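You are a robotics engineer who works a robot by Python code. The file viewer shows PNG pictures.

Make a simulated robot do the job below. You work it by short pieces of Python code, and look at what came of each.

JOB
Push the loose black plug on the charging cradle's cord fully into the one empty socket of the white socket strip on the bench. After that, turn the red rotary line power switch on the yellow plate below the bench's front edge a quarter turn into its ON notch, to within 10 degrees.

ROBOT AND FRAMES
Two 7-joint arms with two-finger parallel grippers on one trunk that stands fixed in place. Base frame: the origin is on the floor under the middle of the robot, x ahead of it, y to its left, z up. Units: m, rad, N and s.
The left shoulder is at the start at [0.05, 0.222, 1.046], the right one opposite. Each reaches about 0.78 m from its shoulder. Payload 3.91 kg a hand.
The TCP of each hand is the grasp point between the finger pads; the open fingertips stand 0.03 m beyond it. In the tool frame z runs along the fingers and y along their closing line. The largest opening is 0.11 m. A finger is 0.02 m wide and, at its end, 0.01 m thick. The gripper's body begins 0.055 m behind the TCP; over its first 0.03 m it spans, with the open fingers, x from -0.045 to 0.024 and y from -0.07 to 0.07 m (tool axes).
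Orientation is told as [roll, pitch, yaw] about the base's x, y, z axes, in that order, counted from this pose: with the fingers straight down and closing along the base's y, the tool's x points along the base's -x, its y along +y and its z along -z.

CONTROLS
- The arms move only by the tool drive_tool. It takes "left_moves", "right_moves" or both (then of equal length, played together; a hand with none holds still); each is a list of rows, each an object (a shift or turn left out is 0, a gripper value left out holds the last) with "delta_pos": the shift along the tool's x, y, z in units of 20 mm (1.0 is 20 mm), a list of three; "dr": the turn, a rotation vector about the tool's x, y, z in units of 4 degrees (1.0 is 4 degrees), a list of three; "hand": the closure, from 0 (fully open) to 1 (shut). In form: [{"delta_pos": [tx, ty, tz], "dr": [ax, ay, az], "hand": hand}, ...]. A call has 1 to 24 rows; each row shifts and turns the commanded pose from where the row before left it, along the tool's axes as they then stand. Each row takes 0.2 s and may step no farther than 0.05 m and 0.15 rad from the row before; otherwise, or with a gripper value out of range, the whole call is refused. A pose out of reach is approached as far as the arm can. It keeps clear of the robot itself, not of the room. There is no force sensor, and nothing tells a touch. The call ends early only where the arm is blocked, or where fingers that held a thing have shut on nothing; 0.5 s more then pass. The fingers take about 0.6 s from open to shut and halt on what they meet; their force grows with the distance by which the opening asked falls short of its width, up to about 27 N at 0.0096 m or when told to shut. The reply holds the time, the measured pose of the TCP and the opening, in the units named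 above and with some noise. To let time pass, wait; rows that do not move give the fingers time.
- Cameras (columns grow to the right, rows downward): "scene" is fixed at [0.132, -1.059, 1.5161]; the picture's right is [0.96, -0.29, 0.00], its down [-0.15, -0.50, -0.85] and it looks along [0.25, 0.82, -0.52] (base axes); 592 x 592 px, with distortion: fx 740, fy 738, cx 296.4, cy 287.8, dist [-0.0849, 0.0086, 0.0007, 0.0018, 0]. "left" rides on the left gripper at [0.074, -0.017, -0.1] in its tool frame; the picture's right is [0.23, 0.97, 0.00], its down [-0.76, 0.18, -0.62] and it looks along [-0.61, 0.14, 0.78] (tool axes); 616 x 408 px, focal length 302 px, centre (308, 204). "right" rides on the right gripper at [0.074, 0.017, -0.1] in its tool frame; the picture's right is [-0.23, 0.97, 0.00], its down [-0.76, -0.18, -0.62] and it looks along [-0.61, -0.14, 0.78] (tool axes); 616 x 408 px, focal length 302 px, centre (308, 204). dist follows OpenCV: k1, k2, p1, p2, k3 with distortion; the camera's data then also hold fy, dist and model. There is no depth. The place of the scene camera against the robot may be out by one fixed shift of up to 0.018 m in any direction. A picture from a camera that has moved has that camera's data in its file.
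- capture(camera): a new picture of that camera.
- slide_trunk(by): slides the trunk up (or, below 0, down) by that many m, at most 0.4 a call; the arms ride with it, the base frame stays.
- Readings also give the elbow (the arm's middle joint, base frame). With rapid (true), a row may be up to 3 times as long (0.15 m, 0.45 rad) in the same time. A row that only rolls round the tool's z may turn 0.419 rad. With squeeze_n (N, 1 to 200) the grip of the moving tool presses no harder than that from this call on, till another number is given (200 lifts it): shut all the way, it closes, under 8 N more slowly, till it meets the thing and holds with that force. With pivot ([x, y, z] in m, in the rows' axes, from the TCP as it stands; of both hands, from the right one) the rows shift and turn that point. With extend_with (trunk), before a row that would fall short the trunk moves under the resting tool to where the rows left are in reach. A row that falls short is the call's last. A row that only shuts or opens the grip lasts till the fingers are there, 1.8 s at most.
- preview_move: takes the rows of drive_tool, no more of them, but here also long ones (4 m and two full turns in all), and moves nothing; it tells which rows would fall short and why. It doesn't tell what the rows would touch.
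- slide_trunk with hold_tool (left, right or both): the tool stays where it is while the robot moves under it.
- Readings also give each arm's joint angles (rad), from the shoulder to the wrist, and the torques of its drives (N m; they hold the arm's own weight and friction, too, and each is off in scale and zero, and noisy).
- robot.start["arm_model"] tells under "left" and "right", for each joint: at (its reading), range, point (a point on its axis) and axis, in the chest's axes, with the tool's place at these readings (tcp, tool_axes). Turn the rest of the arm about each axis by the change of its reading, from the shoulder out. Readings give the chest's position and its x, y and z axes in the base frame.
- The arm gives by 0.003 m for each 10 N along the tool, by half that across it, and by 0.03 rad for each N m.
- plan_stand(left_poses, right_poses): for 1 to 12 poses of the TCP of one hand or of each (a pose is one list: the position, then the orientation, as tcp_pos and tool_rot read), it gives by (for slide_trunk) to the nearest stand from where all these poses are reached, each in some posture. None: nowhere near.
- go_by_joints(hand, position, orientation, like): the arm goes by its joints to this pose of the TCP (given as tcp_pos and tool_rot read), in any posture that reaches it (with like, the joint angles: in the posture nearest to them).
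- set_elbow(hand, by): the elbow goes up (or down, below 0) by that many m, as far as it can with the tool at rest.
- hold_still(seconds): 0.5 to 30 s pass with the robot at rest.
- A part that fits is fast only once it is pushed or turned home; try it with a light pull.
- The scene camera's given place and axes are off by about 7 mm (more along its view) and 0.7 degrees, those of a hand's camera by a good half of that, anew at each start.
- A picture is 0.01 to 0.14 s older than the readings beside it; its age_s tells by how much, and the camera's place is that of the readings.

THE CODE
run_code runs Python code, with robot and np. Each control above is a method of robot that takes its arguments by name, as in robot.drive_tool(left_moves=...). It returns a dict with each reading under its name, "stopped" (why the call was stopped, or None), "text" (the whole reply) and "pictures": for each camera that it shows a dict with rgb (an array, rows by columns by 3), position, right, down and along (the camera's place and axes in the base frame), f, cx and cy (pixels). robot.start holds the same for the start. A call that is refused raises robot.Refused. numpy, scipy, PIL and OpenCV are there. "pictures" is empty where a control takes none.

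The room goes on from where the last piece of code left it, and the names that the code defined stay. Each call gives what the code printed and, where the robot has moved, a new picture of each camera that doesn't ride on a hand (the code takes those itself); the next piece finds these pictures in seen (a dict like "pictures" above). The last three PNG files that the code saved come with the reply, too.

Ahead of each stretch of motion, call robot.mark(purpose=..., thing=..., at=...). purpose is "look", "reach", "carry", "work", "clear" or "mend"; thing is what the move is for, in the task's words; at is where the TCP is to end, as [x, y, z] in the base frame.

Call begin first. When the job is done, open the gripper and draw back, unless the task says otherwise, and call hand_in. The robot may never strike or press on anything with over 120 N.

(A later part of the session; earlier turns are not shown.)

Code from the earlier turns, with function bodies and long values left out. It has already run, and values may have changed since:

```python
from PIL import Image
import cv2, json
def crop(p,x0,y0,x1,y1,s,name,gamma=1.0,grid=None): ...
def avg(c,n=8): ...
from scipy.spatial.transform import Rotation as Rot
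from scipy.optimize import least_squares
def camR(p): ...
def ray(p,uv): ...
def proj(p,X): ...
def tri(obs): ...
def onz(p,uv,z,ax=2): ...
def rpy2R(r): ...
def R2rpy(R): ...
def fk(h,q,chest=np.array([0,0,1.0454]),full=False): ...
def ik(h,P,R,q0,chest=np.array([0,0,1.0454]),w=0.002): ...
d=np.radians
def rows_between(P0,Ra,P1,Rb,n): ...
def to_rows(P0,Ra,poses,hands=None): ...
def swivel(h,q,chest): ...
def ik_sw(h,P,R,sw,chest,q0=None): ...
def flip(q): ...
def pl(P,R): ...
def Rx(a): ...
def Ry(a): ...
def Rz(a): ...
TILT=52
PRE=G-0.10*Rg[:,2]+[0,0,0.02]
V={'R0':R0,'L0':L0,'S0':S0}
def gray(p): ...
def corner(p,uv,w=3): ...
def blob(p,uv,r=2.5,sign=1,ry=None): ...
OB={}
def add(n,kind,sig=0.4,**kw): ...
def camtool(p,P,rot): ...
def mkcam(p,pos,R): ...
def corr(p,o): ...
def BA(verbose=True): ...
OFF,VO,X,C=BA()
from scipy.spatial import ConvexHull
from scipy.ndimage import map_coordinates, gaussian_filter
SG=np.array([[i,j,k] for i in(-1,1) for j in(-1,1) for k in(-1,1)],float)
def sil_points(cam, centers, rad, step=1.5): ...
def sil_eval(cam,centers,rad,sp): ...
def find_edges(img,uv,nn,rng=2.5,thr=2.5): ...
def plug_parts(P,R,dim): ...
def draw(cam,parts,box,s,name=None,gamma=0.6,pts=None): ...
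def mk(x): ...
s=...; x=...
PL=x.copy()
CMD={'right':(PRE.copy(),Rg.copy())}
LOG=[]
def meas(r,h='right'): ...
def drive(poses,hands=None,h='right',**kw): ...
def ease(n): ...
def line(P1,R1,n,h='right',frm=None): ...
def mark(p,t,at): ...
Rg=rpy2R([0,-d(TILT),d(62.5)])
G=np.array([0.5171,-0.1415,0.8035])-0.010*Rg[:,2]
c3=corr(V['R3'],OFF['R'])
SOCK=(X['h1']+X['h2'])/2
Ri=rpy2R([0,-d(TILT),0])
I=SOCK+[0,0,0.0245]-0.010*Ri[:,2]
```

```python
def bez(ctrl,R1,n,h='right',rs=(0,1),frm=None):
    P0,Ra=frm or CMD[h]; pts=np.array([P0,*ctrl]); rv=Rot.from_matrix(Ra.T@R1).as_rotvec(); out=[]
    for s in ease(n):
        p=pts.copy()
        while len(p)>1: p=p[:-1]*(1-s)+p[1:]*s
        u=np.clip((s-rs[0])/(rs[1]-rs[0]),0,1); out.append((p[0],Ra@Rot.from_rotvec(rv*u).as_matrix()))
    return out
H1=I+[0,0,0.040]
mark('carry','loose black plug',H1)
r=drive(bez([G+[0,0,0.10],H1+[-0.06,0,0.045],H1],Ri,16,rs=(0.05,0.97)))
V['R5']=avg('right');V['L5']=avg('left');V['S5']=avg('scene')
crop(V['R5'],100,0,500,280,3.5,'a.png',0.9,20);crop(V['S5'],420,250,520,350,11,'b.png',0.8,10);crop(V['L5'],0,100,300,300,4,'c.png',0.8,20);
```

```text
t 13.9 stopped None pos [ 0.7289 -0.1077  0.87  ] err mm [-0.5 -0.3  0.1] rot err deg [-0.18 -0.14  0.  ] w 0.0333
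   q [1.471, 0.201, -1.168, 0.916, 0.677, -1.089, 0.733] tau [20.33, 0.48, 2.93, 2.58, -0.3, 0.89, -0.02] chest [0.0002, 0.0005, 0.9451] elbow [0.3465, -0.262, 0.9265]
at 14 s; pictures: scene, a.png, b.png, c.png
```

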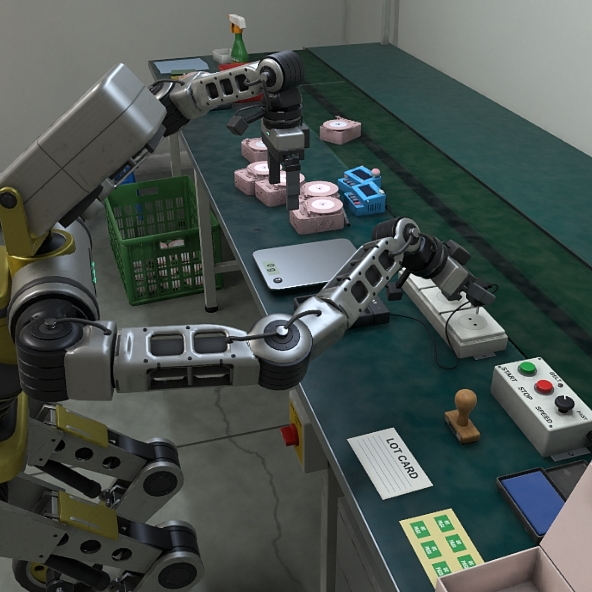

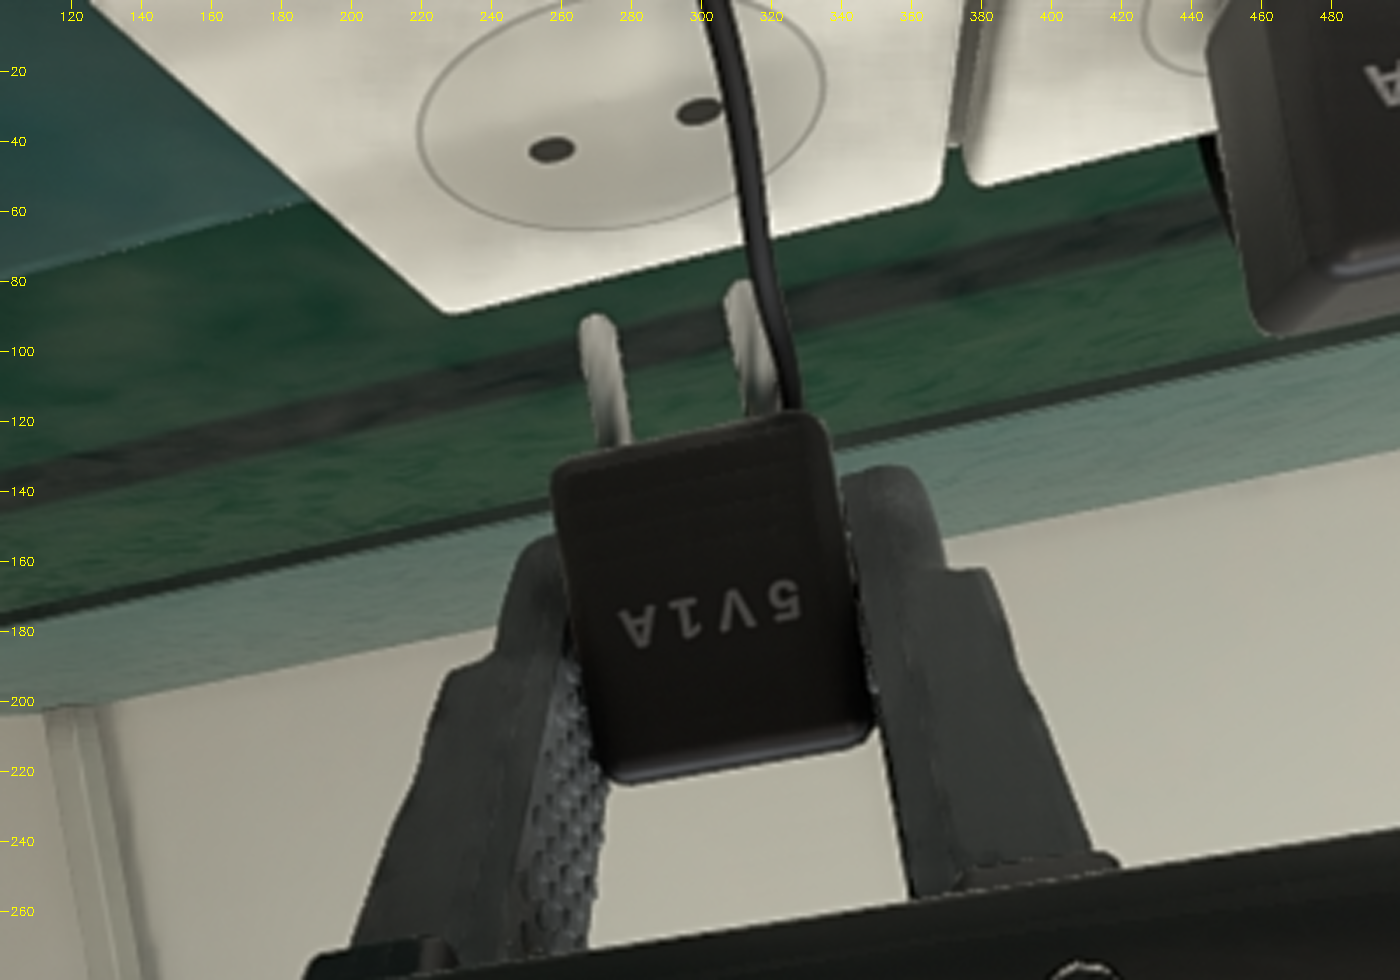

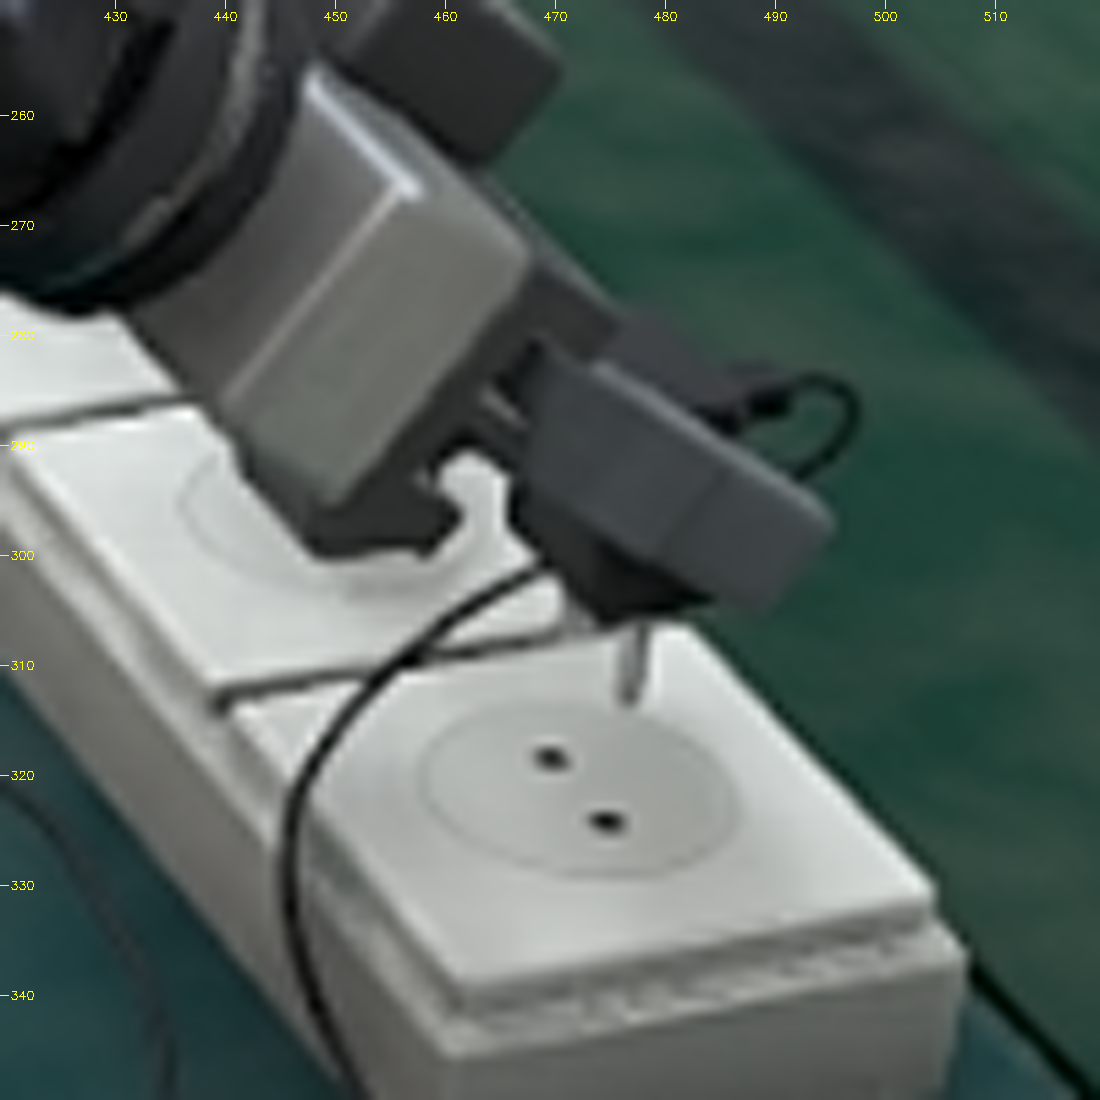

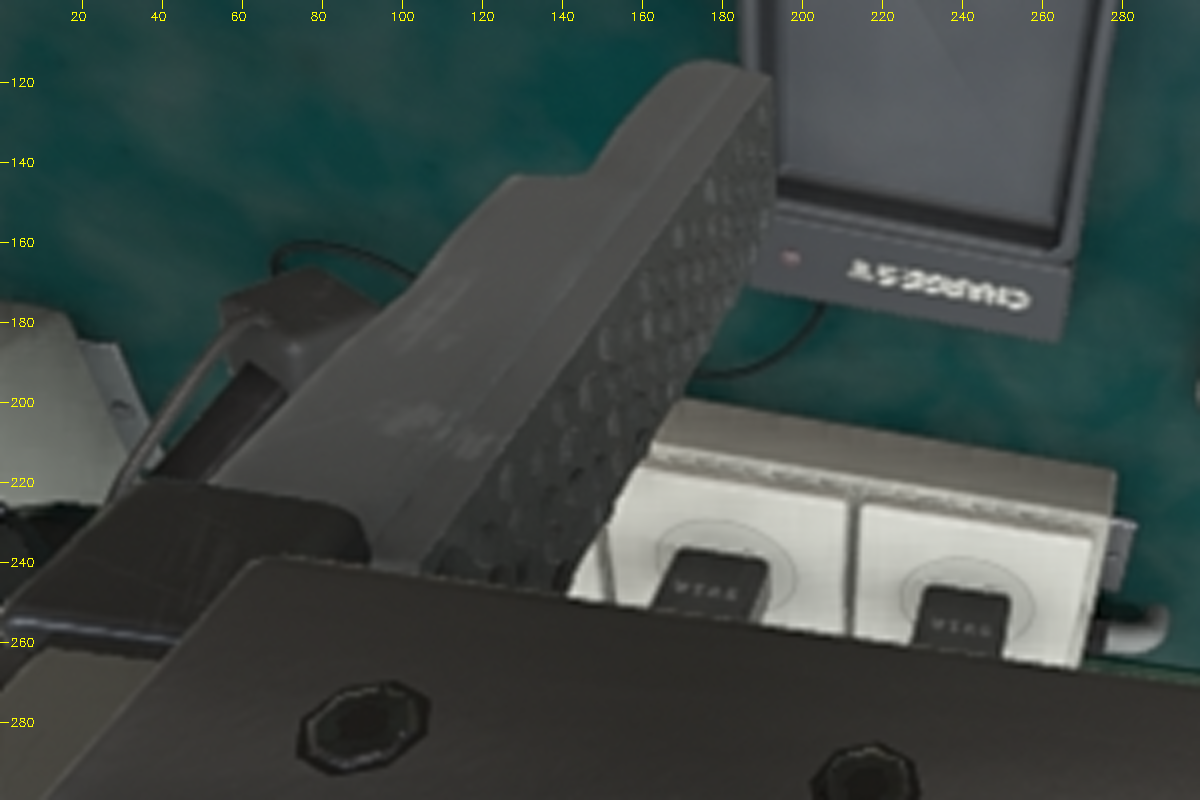

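```python
OB['h1']['R5']=((299.3,31.4),0.3); OB['h2']['R5']=(blob(V['R5'],(257.3,42.4),9,-1,6),0.3); print(OB['h2']['R5'])
OB['pc2']['R5']=((226.5,90.7),1.0)
OFF,VO,X,C=BA(['h1','h2','pc2','pin1','pin2']); print(VO['R5'])
cs=mkcam(V['S5'],C['S0']['position'],camR(C['S0']))
rc=np.array([(326,116),(323,98),(317,75),(312,45),(308,20),(305,0)],float)
rc=np.concatenate([np.linspace(rc[i],rc[i+1],40) for i in range(len(rc)-1)])
for u in [(492,293),(486,295.5),(480,297.5),(475,299),(469,301),(464,303.5),(460,306),(456,309.5),(452,314)]:
    res=[tri([(cs,u),(C['R5'],v)]) for v in rc]; k=np.argmin([np.linalg.norm(q[1][1]) for q in res]); print(u,rc[k],res[k])
crop(V['S5'],370,260,520,385,9,'b.png',0.6,10);crop(V['R5'],250,0,370,140,8,'a.png',0.5,10);
```

```text
((257.26, 42.43), 0.3)
chi2 64.7906790519295 152 finger [0.0096 0.0274]
{'S': array([ 0.0108, -0.0058,  0.002 ,  0.004 , -0.012 ,  0.0021]), 'L': array([-0.0007, -0.0005,  0.0034,  0.0006,  0.0011,  0.0054]), 'R': array([ 0.0003,  0.0004,  0.001 ,  0.0028,  0.0009, -0.0026])} sdR [0.0003 0.0007 0.0007 0.0017 0.0017 0.0014]
h1 [ 0.7364 -0.0986  0.7991] [1.1 0.5 0.8] {'S0': 0.1, 'R0': 0.1, 'R2': 0.1, 'R5': 0.0}
h2 [ 0.7365 -0.1178  0.7992] [1.  0.5 0.8] {'S0': 0.1, 'R0': 0.1, 'R2': 0.2, 'R5': 0.1}
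pc2 [ 0.7766 -0.1497  0.7989] [1.3 0.8 0.8] {'S0': 0.3, 'R2': 0.4, 'R5': 0.8}
pin1 [ 0.5088 -0.1369  0.7613] [2.5 4.5 3.2] {'S0': 0.0, 'R2': 0.0}
pin2 [ 0.526  -0.1452  0.7608] [2.2 3.4 2.6] {'S0': 0.2, 'R2': 0.1}
[0.0001 0.     0.0001 0.     0.0001 0.0001]
(492, 293) [326. 116.] (array([ 0.779 , -0.0917,  0.8323]), [array([-0.5,  4. ]), array([ 7.4, 10.2])])
(486, 295.5) [326. 116.] (array([ 0.7669, -0.0926,  0.833 ]), [array([-0.3,  2.4]), array([4.9, 6.6])])
(480, 297.5) [326. 116.] (array([ 0.7549, -0.0933,  0.8342]), [array([-0.1,  1.1]), array([2.4, 3.2])])
(475, 299) [326. 116.] (array([ 0.7449, -0.0938,  0.8353]), [array([-0. ,  0.1]), array([0.2, 0.3])])
(469, 301) [324. 104.] (array([ 0.7336, -0.0935,  0.8332]), [array([-0.,  0.]), array([0. , 0.1])])
(464, 303.5) [320.5385  88.5641] (array([ 0.7243, -0.0935,  0.8299]), [array([ 0., -0.]), array([-0.1, -0.1])])
(460, 306) [316.359   71.1538] (array([ 0.7169, -0.0936,  0.826 ]), [array([-0.,  0.]), array([0., 0.])])
(456, 309.5) [312.  45.] (array([ 0.7101, -0.0933,  0.8198]), [array([-0.,  0.]), array([0. , 0.1])])
(452, 314) [306.3846   9.2308] (array([ 0.7035, -0.0929,  0.8115]), [array([ 0., -0.]), array([-0. , -0.1])])
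at 14 s; pictures: b.png, a.png
```

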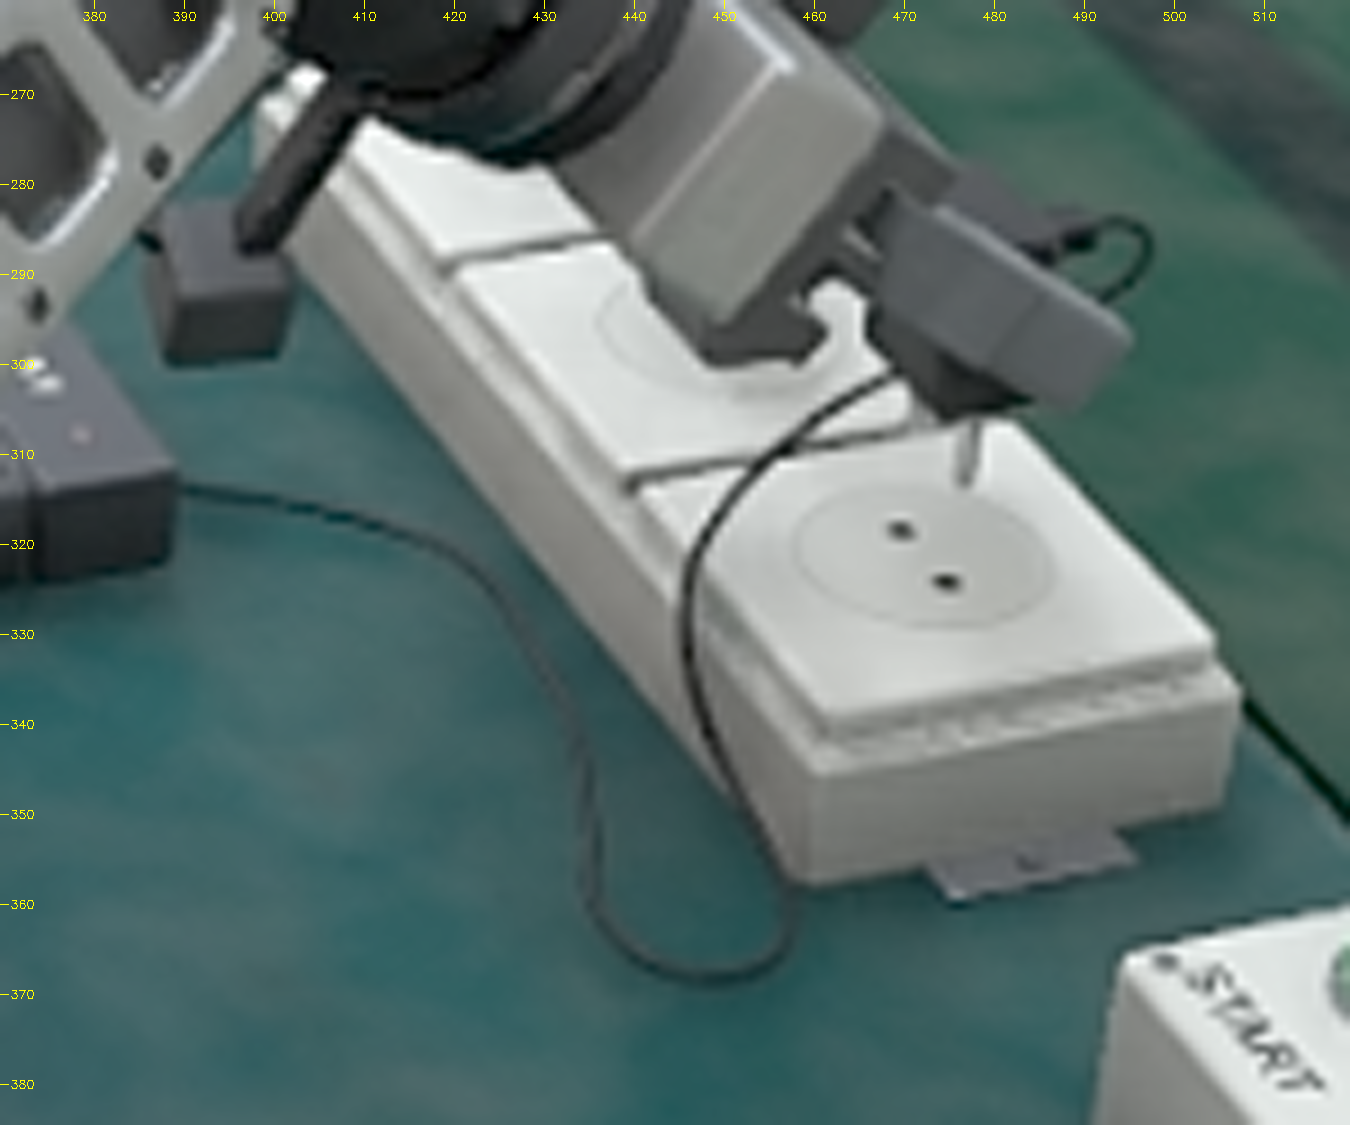

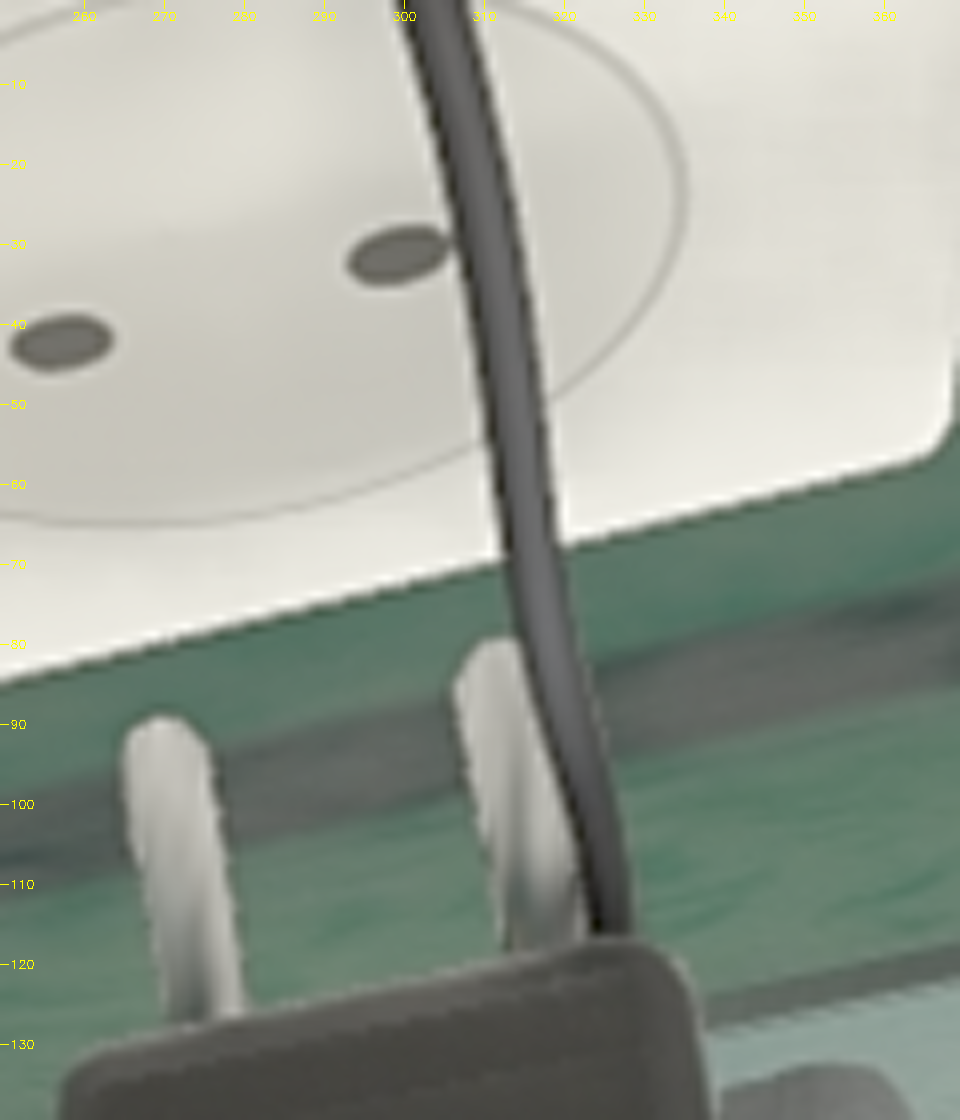

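```python
# pin tip sphere centres in right picture
def circ_tip(p,c,rad=4.3,angs=np.radians(np.arange(-190,-10,10))):
    c=np.array(c,float)
    for i in range(4):
        nn=np.stack([np.cos(angs),np.sin(angs)],1); e,ok=find_edges(p['rgb'],c+rad*nn,nn,1.8)
        s=least_squares(lambda x:np.linalg.norm(e[ok]-x[:2],axis=1)-rad,c,loss='cauchy',f_scale=0.3); c=s.x
    return c
u2=circ_tip(V['R5'],(270.5,93.8));u1=circ_tip(V['R5'],(311.5,84),angs=np.radians(np.arange(-190,-70,8)))
print(u1,u2,circ_tip(V['R4'],(312,84.5)),circ_tip(V['R4'],(270.5,94)))
g=gray(V['S5']); print(np.round(g[306:316,473:482]))
print(blob(V['S5'],(474.6,324.2),3.5,-1,2.5),OB['h2']['S0'])
T2=tri([(cs,(476.8,312.6)),(C['R5'],u2)]); print(T2, X['h2'])
print(onz(C['R5'],u1,T2[0][0],0),onz(C['R5'],u2,T2[0][0],0),X['h1'])
# from the pick-up
Pm,Rm=meas(LOG[1]); P5,R5=meas(LOG[2])
for cen,_ in mk(PL)[1:]: print(P5+R5@Rm.T@(cen[1]-Pm))
```

```text
[311.9629  83.7961] [269.7996  93.5069] [312.5062  84.4004] [270.1037  94.0453]
[[ 92.  28.  15.  31.  53.  52.  69.  83.  68.]
 [ 97.  79.  84. 116. 113.  59. 156. 209. 218.]
 [150. 166. 182. 145. 111.  75. 204. 220. 217.]
 [180. 185. 189. 132. 109.  90. 212. 213. 210.]
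 [175. 178. 181. 120. 103. 102. 221. 210. 207.]
 [175. 178. 176. 118.  95. 105. 220. 206. 203.]
 [176. 178. 160. 105.  80. 141. 215. 204. 203.]
 [169. 173. 162. 101.  75. 161. 202. 192. 194.]
 [158. 159. 163. 138. 134. 175. 183. 183. 183.]
 [154. 152. 152. 149. 150. 148. 153. 169. 171.]]
(474.77, 324.31) ((474.76, 324.3), 0.2)
(array([ 0.738 , -0.1164,  0.8222]), [array([-0. ,  0.1]), array([0.3, 0.5])]) [ 0.7365 -0.1178  0.7992]
[ 0.738  -0.0973  0.822 ] [ 0.738  -0.1165  0.8219] [ 0.7364 -0.0986  0.7991]
[ 0.737  -0.0989  0.8227]
[ 0.7373 -0.1179  0.8226]
at 14 s; pictures: none, as the robot has not moved
```

```python
H2=H1+[-0.0012,-0.0012,-0.018]
mark('carry','loose black plug',H2)
r=drive(line(H2,Ri,4))
V['R6']=avg('right');V['S6']=avg('scene',16)
crop(V['R6'],200,0,400,160,7,'a.png',0.8,10);crop(V['S6'],435,280,510,345,16,'b.png',0.8,10);
```

```text
t 14.9 stopped None pos [ 0.728  -0.1098  0.8521] err mm [-0.2 -1.2  0.2] rot err deg [-0.18 -0.14  0.  ] w 0.0333
   q [1.436, 0.216, -1.175, 0.942, 0.653, -1.073, 0.754] tau [20.62, -0.21, 3.09, 2.2, -0.39, 0.94, 0.08] chest [0.0003, 0.0005, 0.9451] elbow [0.3405, -0.27, 0.9134]
at 15 s; pictures: scene, a.png, b.png
```

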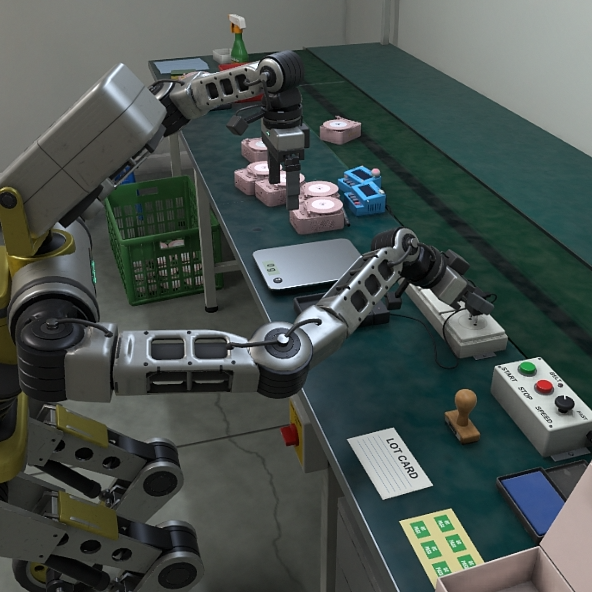

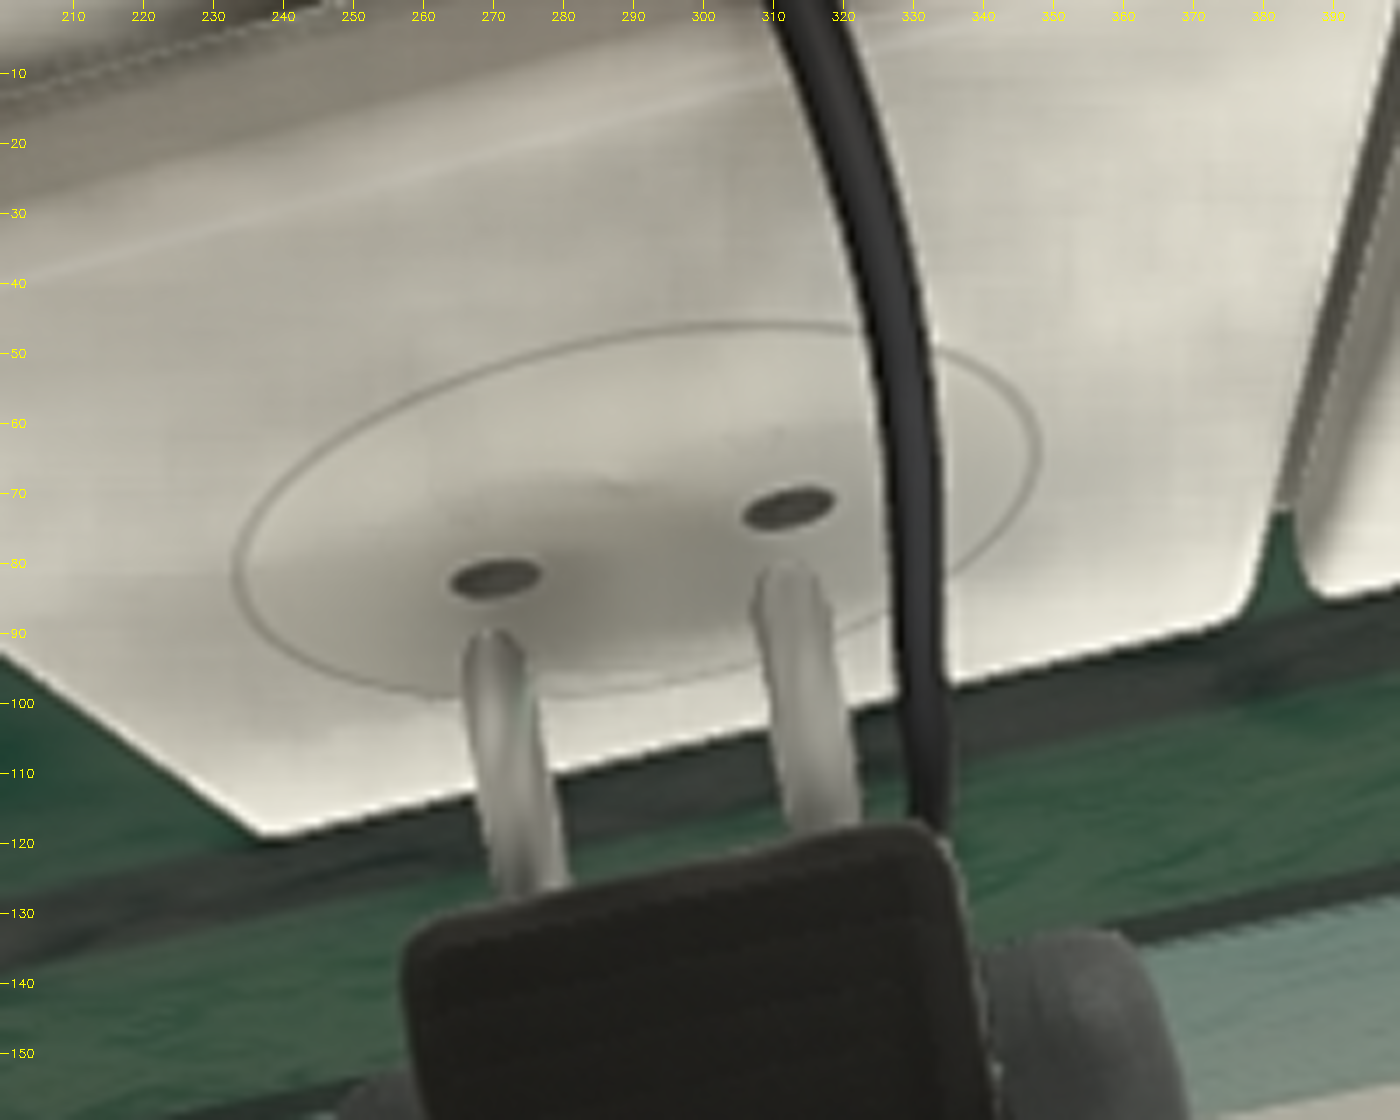

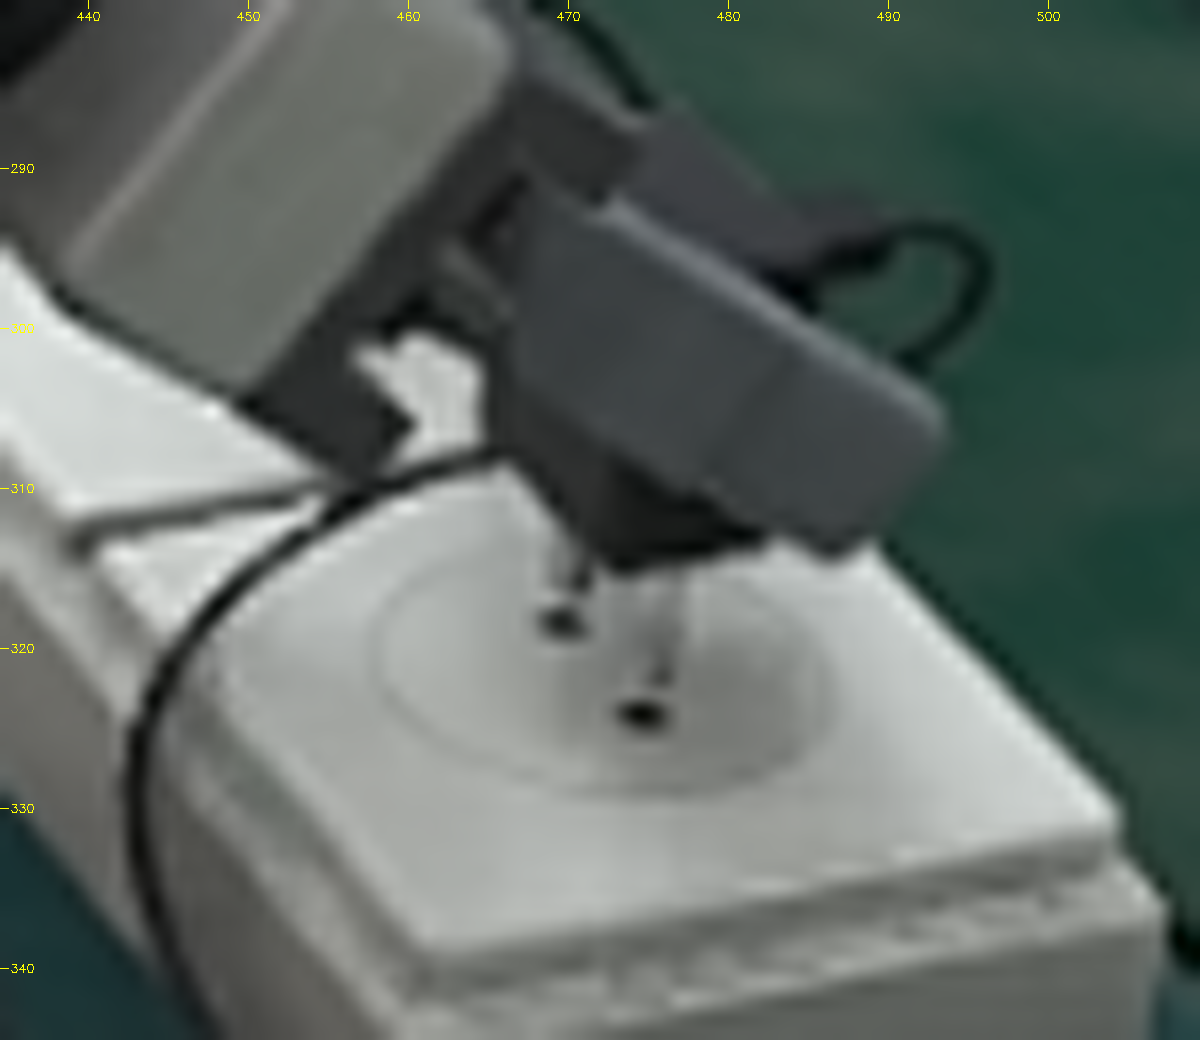

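```python
OB['h1']['R6']=(blob(V['R6'],(312.2,72.2),9,-1,5),0.2); OB['h2']['R6']=(blob(V['R6'],(270.3,82.2),9,-1,5),0.2); print(OB['h1']['R6'],OB['h2']['R6'])
OFF,VO,X,C=BA(['h1','h2']); print(VO['R6'])
cs=mkcam(V['S6'],C['S0']['position'],camR(C['S0']))
v2=circ_tip(V['R6'],u2);v1=circ_tip(V['R6'],u1);print(v1,v2)
print(np.round(gray(V['S6'])[312:327,466:481]))
for us in [(475.3,321.2),(475.6,321.2)]:
    T2=tri([(cs,us),(C['R6'],v2)]); print(T2, (T2[0]-X['h2'])*1000)
T1=tri([(cs,(470.2,315.4)),(C['R6'],v1)]); print(T1,(T1[0]-X['h1'])*1000)
rc=np.array([(332.5,118),(331.5,100),(330.5,80),(328,48),(323,22),(314.5,0)],float)
rc=np.concatenate([np.linspace(rc[i],rc[i+1],40) for i in range(len(rc)-1)])
for u in [(466,308),(460,309.5),(453,313),(446,320)]:
    res=[tri([(cs,u),(C['R6'],v)]) for v in rc]; k=np.argmin([np.linalg.norm(q[1][1]) for q in res]); print(u,rc[k],res[k])
print(onz(C['R6'],(332.5,118),0.74,0))
```

```text
((312.07, 72.32), 0.2) ((270.73, 82.55), 0.2)
chi2 66.71435921236647 156 finger [0.0096 0.0274]
{'S': array([ 0.0109, -0.0055,  0.0017,  0.0044, -0.0121,  0.0016]), 'L': array([-0.0006, -0.0004,  0.0033,  0.0005,  0.0013,  0.0052]), 'R': array([ 0.0002,  0.0003,  0.001 ,  0.0024,  0.0015, -0.0027])} sdR [0.0003 0.0007 0.0006 0.0016 0.0015 0.0014]
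h1 [ 0.7366 -0.0984  0.7992] [1.1 0.4 0.7] {'S0': 0.1, 'R0': 0.1, 'R2': 0.1, 'R5': 0.1, 'R6': 0.1}
h2 [ 0.7368 -0.1175  0.7993] [0.9 0.4 0.6] {'S0': 0.1, 'R0': 0.1, 'R2': 0.2, 'R5': 0.2, 'R6': 0.1}
[-0.0004 -0.0001 -0.0002  0.0001 -0.0002 -0.0001]
[312.8994  84.5543] [269.9154  93.7846]
[[152. 161. 164.  99.  32.  29.  25.  20.  16.  15.  15.  15.  14.  12.  19.]
 [145. 146. 150. 125.  64.  33.  22.  20.  16.  15.  15.  14.  12.  10.   7.]
 [143. 141. 143. 112.  88.  48.  25.  15.  14.  12.  10.   9.  10.  19.  52.]
 [146. 144. 149. 107.  87.  43.  65.  22.  19.  40.  55.  60.  94. 110. 143.]
 [144. 142. 145. 105.  67.  33. 109.  99.  92. 120. 112. 104. 146. 143. 142.]
 [144. 142. 145. 141.  95.  91. 118. 109. 108. 119. 106. 111. 145. 141. 143.]
 [143. 138. 104.  43.  33.  88. 115. 106. 103. 102.  95. 110. 138. 138. 138.]
 [142. 138. 112.  56.  39.  65. 110. 104.  95.  86.  84.  93. 132. 126. 126.]
 [141. 137. 136. 132. 115. 112. 108. 100.  92.  82.  74.  95. 115. 110. 110.]
 [142. 137. 133. 128. 114. 108. 104.  98.  98.  88.  64.  91. 101. 100. 102.]
 [142. 138. 133. 126. 111. 109. 104.  99. 105.  76.  52.  93.  97.  97.  97.]
 [145. 140. 135. 126. 113. 108. 107. 104.  98.  86.  96. 100.  97.  97.  98.]
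 [147. 142. 135. 127. 115. 110. 109.  71.  15.   9.  51.  98. 102. 100. 100.]
 [150. 146. 139. 131. 120. 117. 115. 100.  63.  44.  65.  97. 100. 100. 100.]
 [154. 152. 146. 140. 129. 129. 123. 115. 109. 108. 105. 101. 101. 100. 101.]]
(array([ 0.7362, -0.1182,  0.8053]), [array([-0.1,  0.5]), array([1.3, 1.8])]) [-0.5695 -0.6881  5.9974]
(array([ 0.7367, -0.1183,  0.8051]), [array([-0.2,  0.6]), array([1.4, 1.9])]) [-0.0303 -0.7638  5.8585]
(array([ 0.7366, -0.0987,  0.8053]), [array([-0.1,  0.4]), array([1. , 1.5])]) [ 0.0683 -0.2858  6.0315]
(466, 308) [332.0641 110.1538] (array([ 0.73  , -0.0927,  0.8193]), [array([ 0., -0.]), array([-0.1, -0.1])])
(460, 309.5) [331.3718  97.4359] (array([ 0.7188, -0.092 ,  0.8178]), [array([-0.,  0.]), array([0., 0.])])
(453, 313) [329.6026  68.5128] (array([ 0.7064, -0.0909,  0.8121]), [array([ 0., -0.]), array([-0.1, -0.1])])
(446, 320) [318.641   10.7179] (array([ 0.694 , -0.0912,  0.7999]), [array([ 0., -0.]), array([-0., -0.])])
[ 0.74   -0.0932  0.8199]
at 15 s; pictures: none, as the robot has not moved
```

```python
H3=H2+[0,0.0008,-0.012]
mark('work','plug into the empty socket',H3)
r=drive([(H2+[0,0.0008,-z],Ri) for z in [0.001,0.0025,0.005,0.0075,0.010,0.012]])
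V['R7']=avg('right');V['S7']=avg('scene',16)
crop(V['R7'],200,20,400,240,5,'a.png',0.8,10);crop(V['S7'],435,280,510,345,14,'b.png',0.8,10);
```

```text
t 16.4 stopped None pos [ 0.7283 -0.1081  0.8429] err mm [ 0.1 -0.3  3. ] rot err deg [-0.18 -0.14  0.  ] w 0.0333
   q [1.419, 0.215, -1.176, 0.939, 0.642, -1.058, 0.761] tau [17.51, 0.74, 2.55, 1.79, -0.29, 0.83, 0.03] chest [-0.0002, 0.0005, 0.9451] elbow [0.3419, -0.2663, 0.9102]
at 16 s; pictures: scene, a.png, b.png
```

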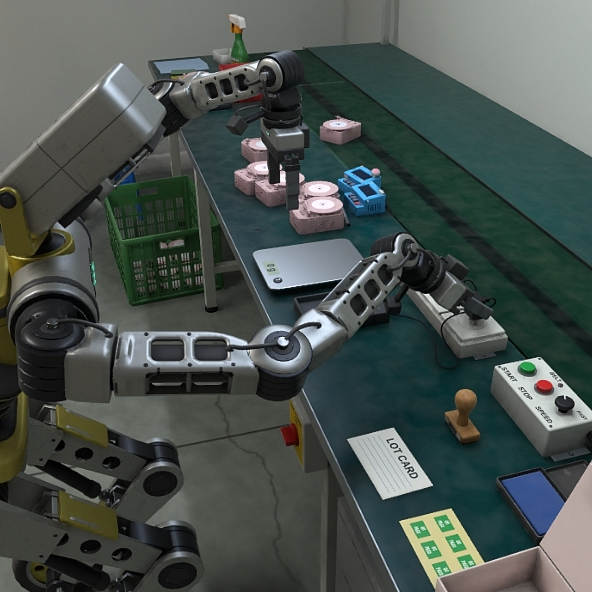

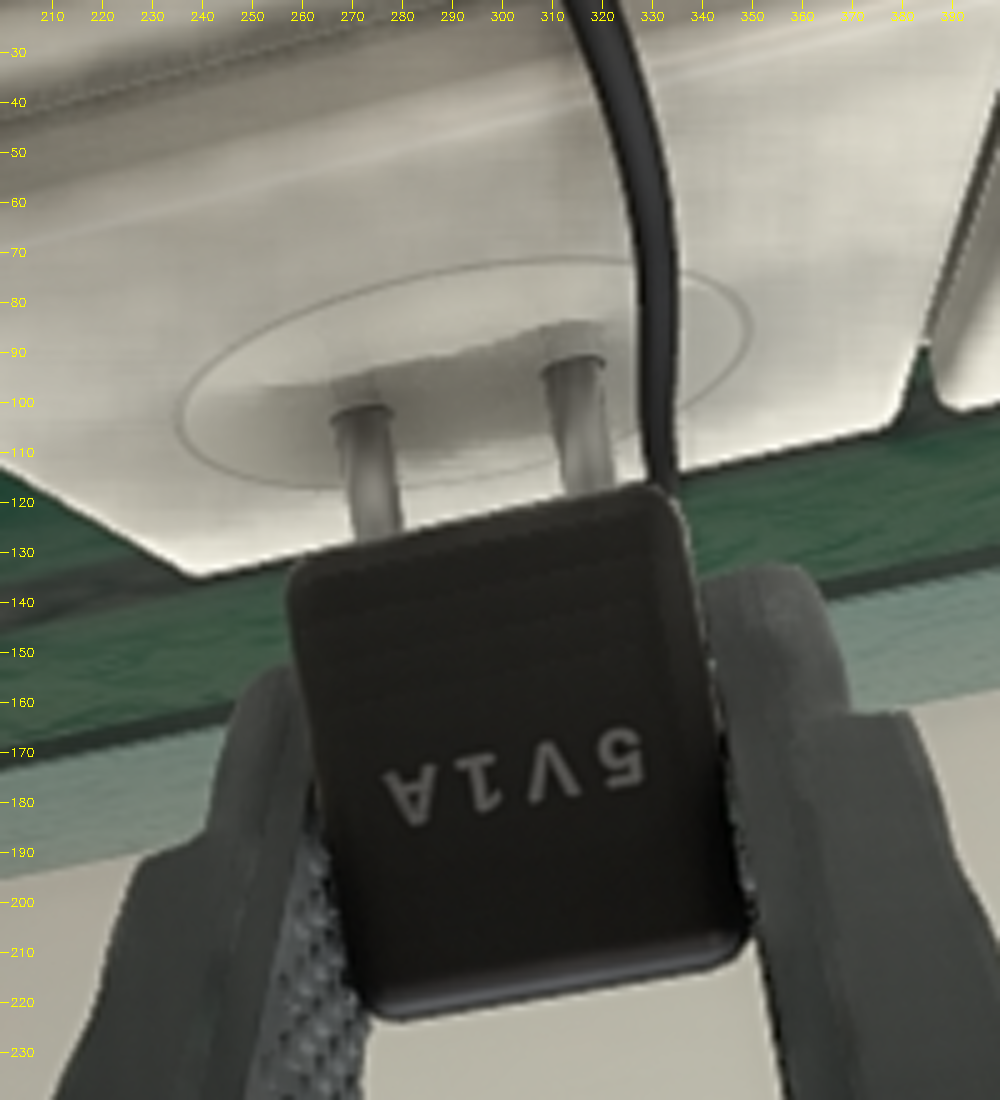

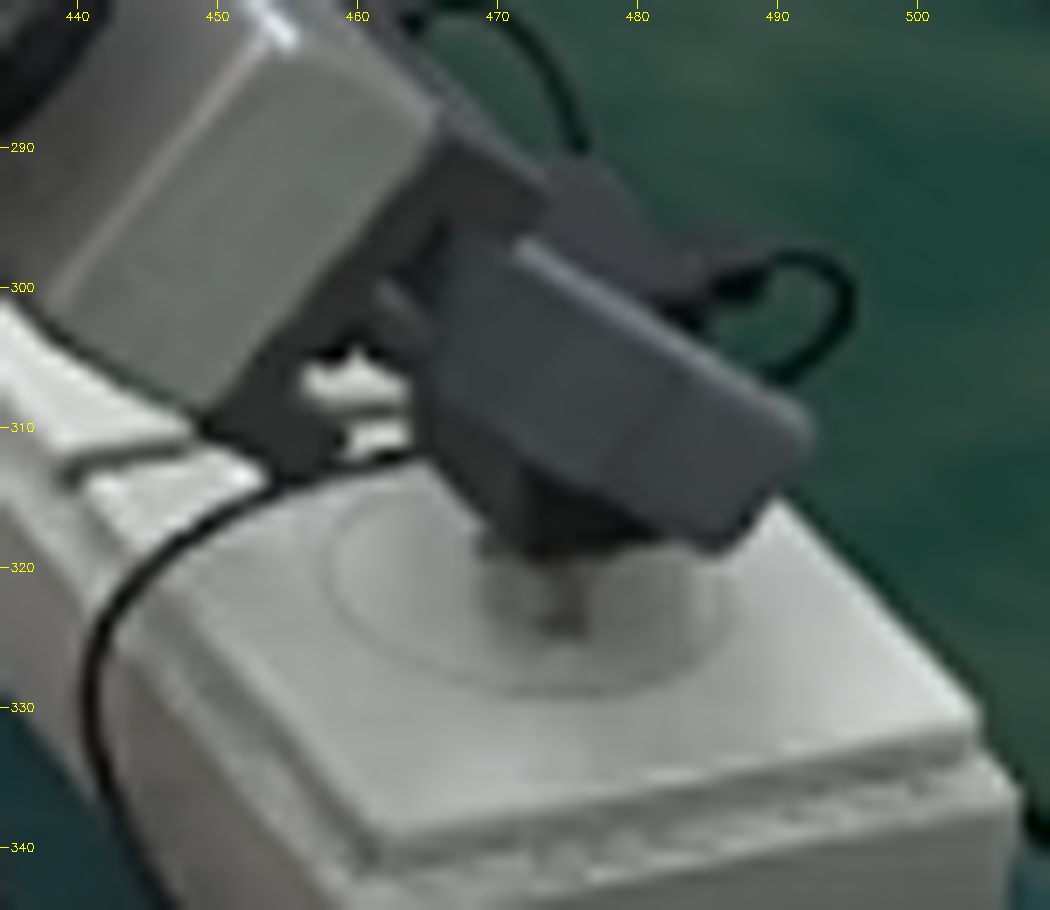

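```python
H4=H3.copy();H4[2]=0.8255
mark('work','plug into the empty socket',[H4[0],H4[1],0.830])
r=drive(line(H4,Ri,7))
V['R8']=avg('right');V['S8']=avg('scene',16)
crop(V['R8'],200,20,560,240,4,'a.png',0.7,10);crop(V['S8'],435,280,510,345,14,'b.png',0.8,10);
```

```text
t 17.9 stopped None pos [ 0.7281 -0.1067  0.8359] err mm [-0.1  1.1 10.4] rot err deg [ 0.   -0.6   0.06] w 0.0333
   q [1.414, 0.223, -1.21, 0.946, 0.644, -1.031, 0.789] tau [9.43, -0.86, 0.68, 0.52, 0.64, -0.36, 0.04] chest [-0.0014, -0.0008, 0.9465] elbow [0.3439, -0.2715, 0.9049]
at 18 s; pictures: scene, a.png, b.png
```

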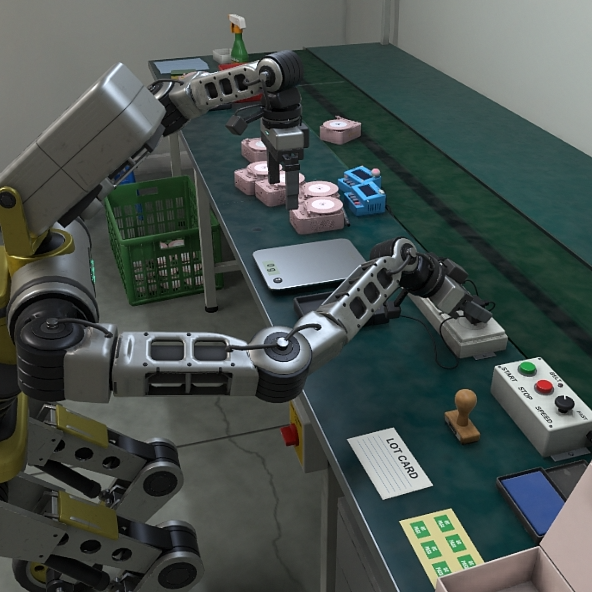

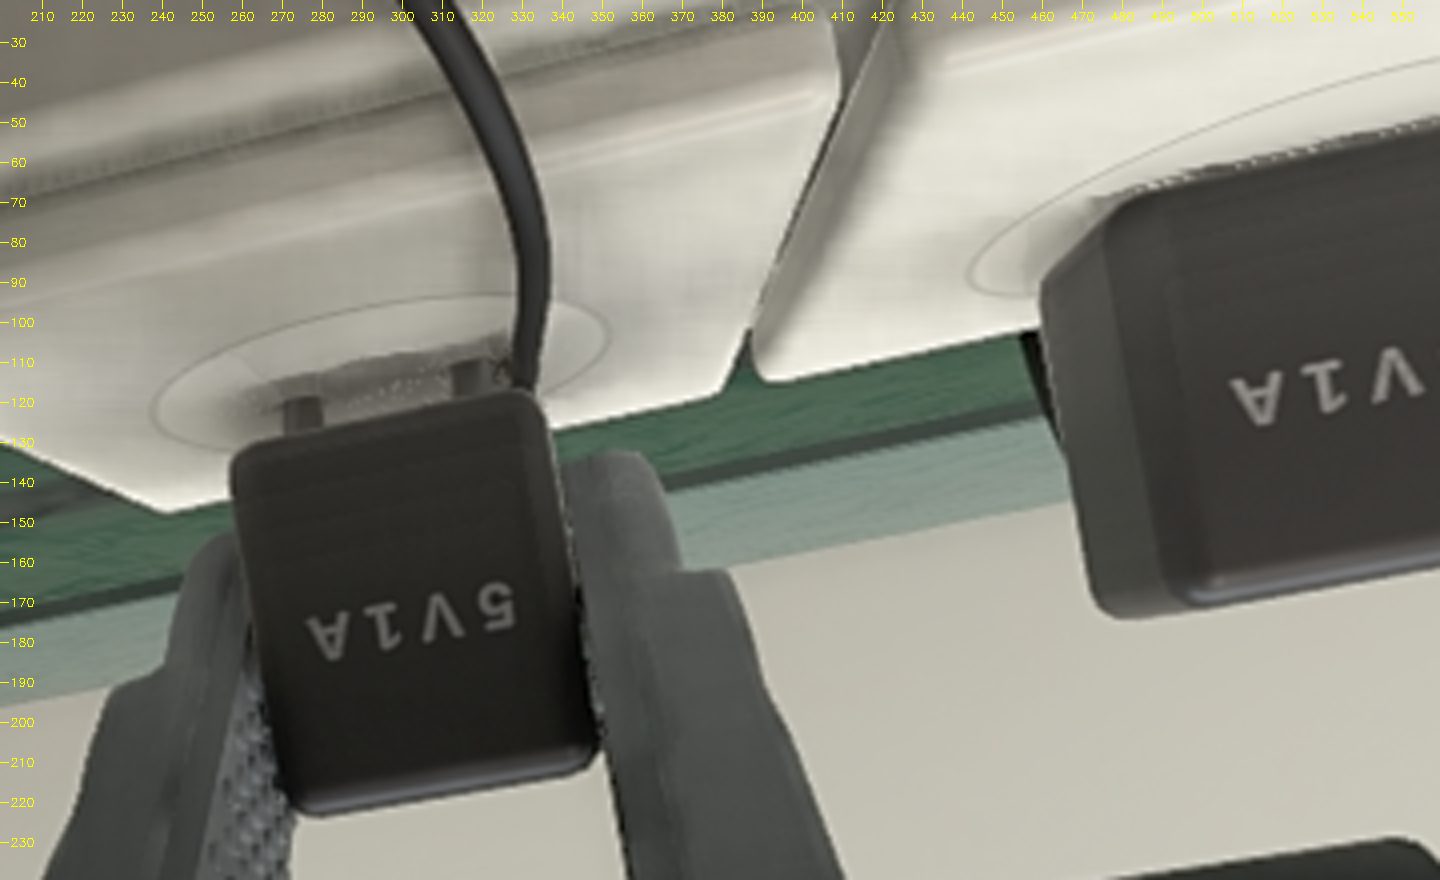

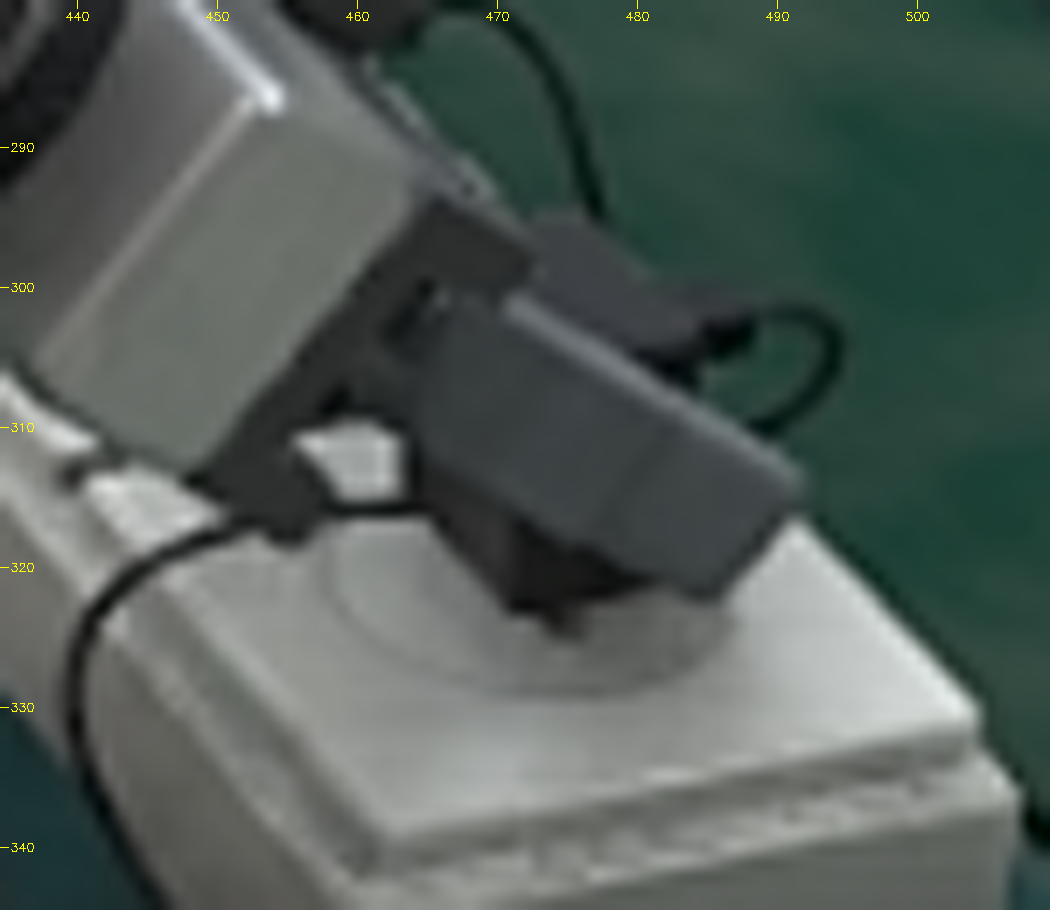

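```python
H5=H4+[0,-0.0005,-0.009]
r=drive(line(H5,Ri,5))
V['R9']=avg('right');V['S9']=avg('scene',16)
crop(V['R9'],220,60,400,240,6,'a.png',0.6,10);crop(V['S9'],435,280,510,345,14,'b.png',0.8,10);
```

```text
t 19.2 stopped None pos [ 0.7275 -0.1087  0.8345] err mm [-0.7 -0.4 18. ] rot err deg [-0.03 -1.17  0.13] w 0.0333
   q [1.407, 0.225, -1.208, 0.949, 0.634, -1.023, 0.794] tau [1.3, 0.04, -0.94, 0.02, 1.38, -1.78, 0.08] chest [-0.0018, -0.0, 0.9463] elbow [0.3408, -0.2693, 0.9058]
at 19 s; pictures: scene, a.png, b.png
```

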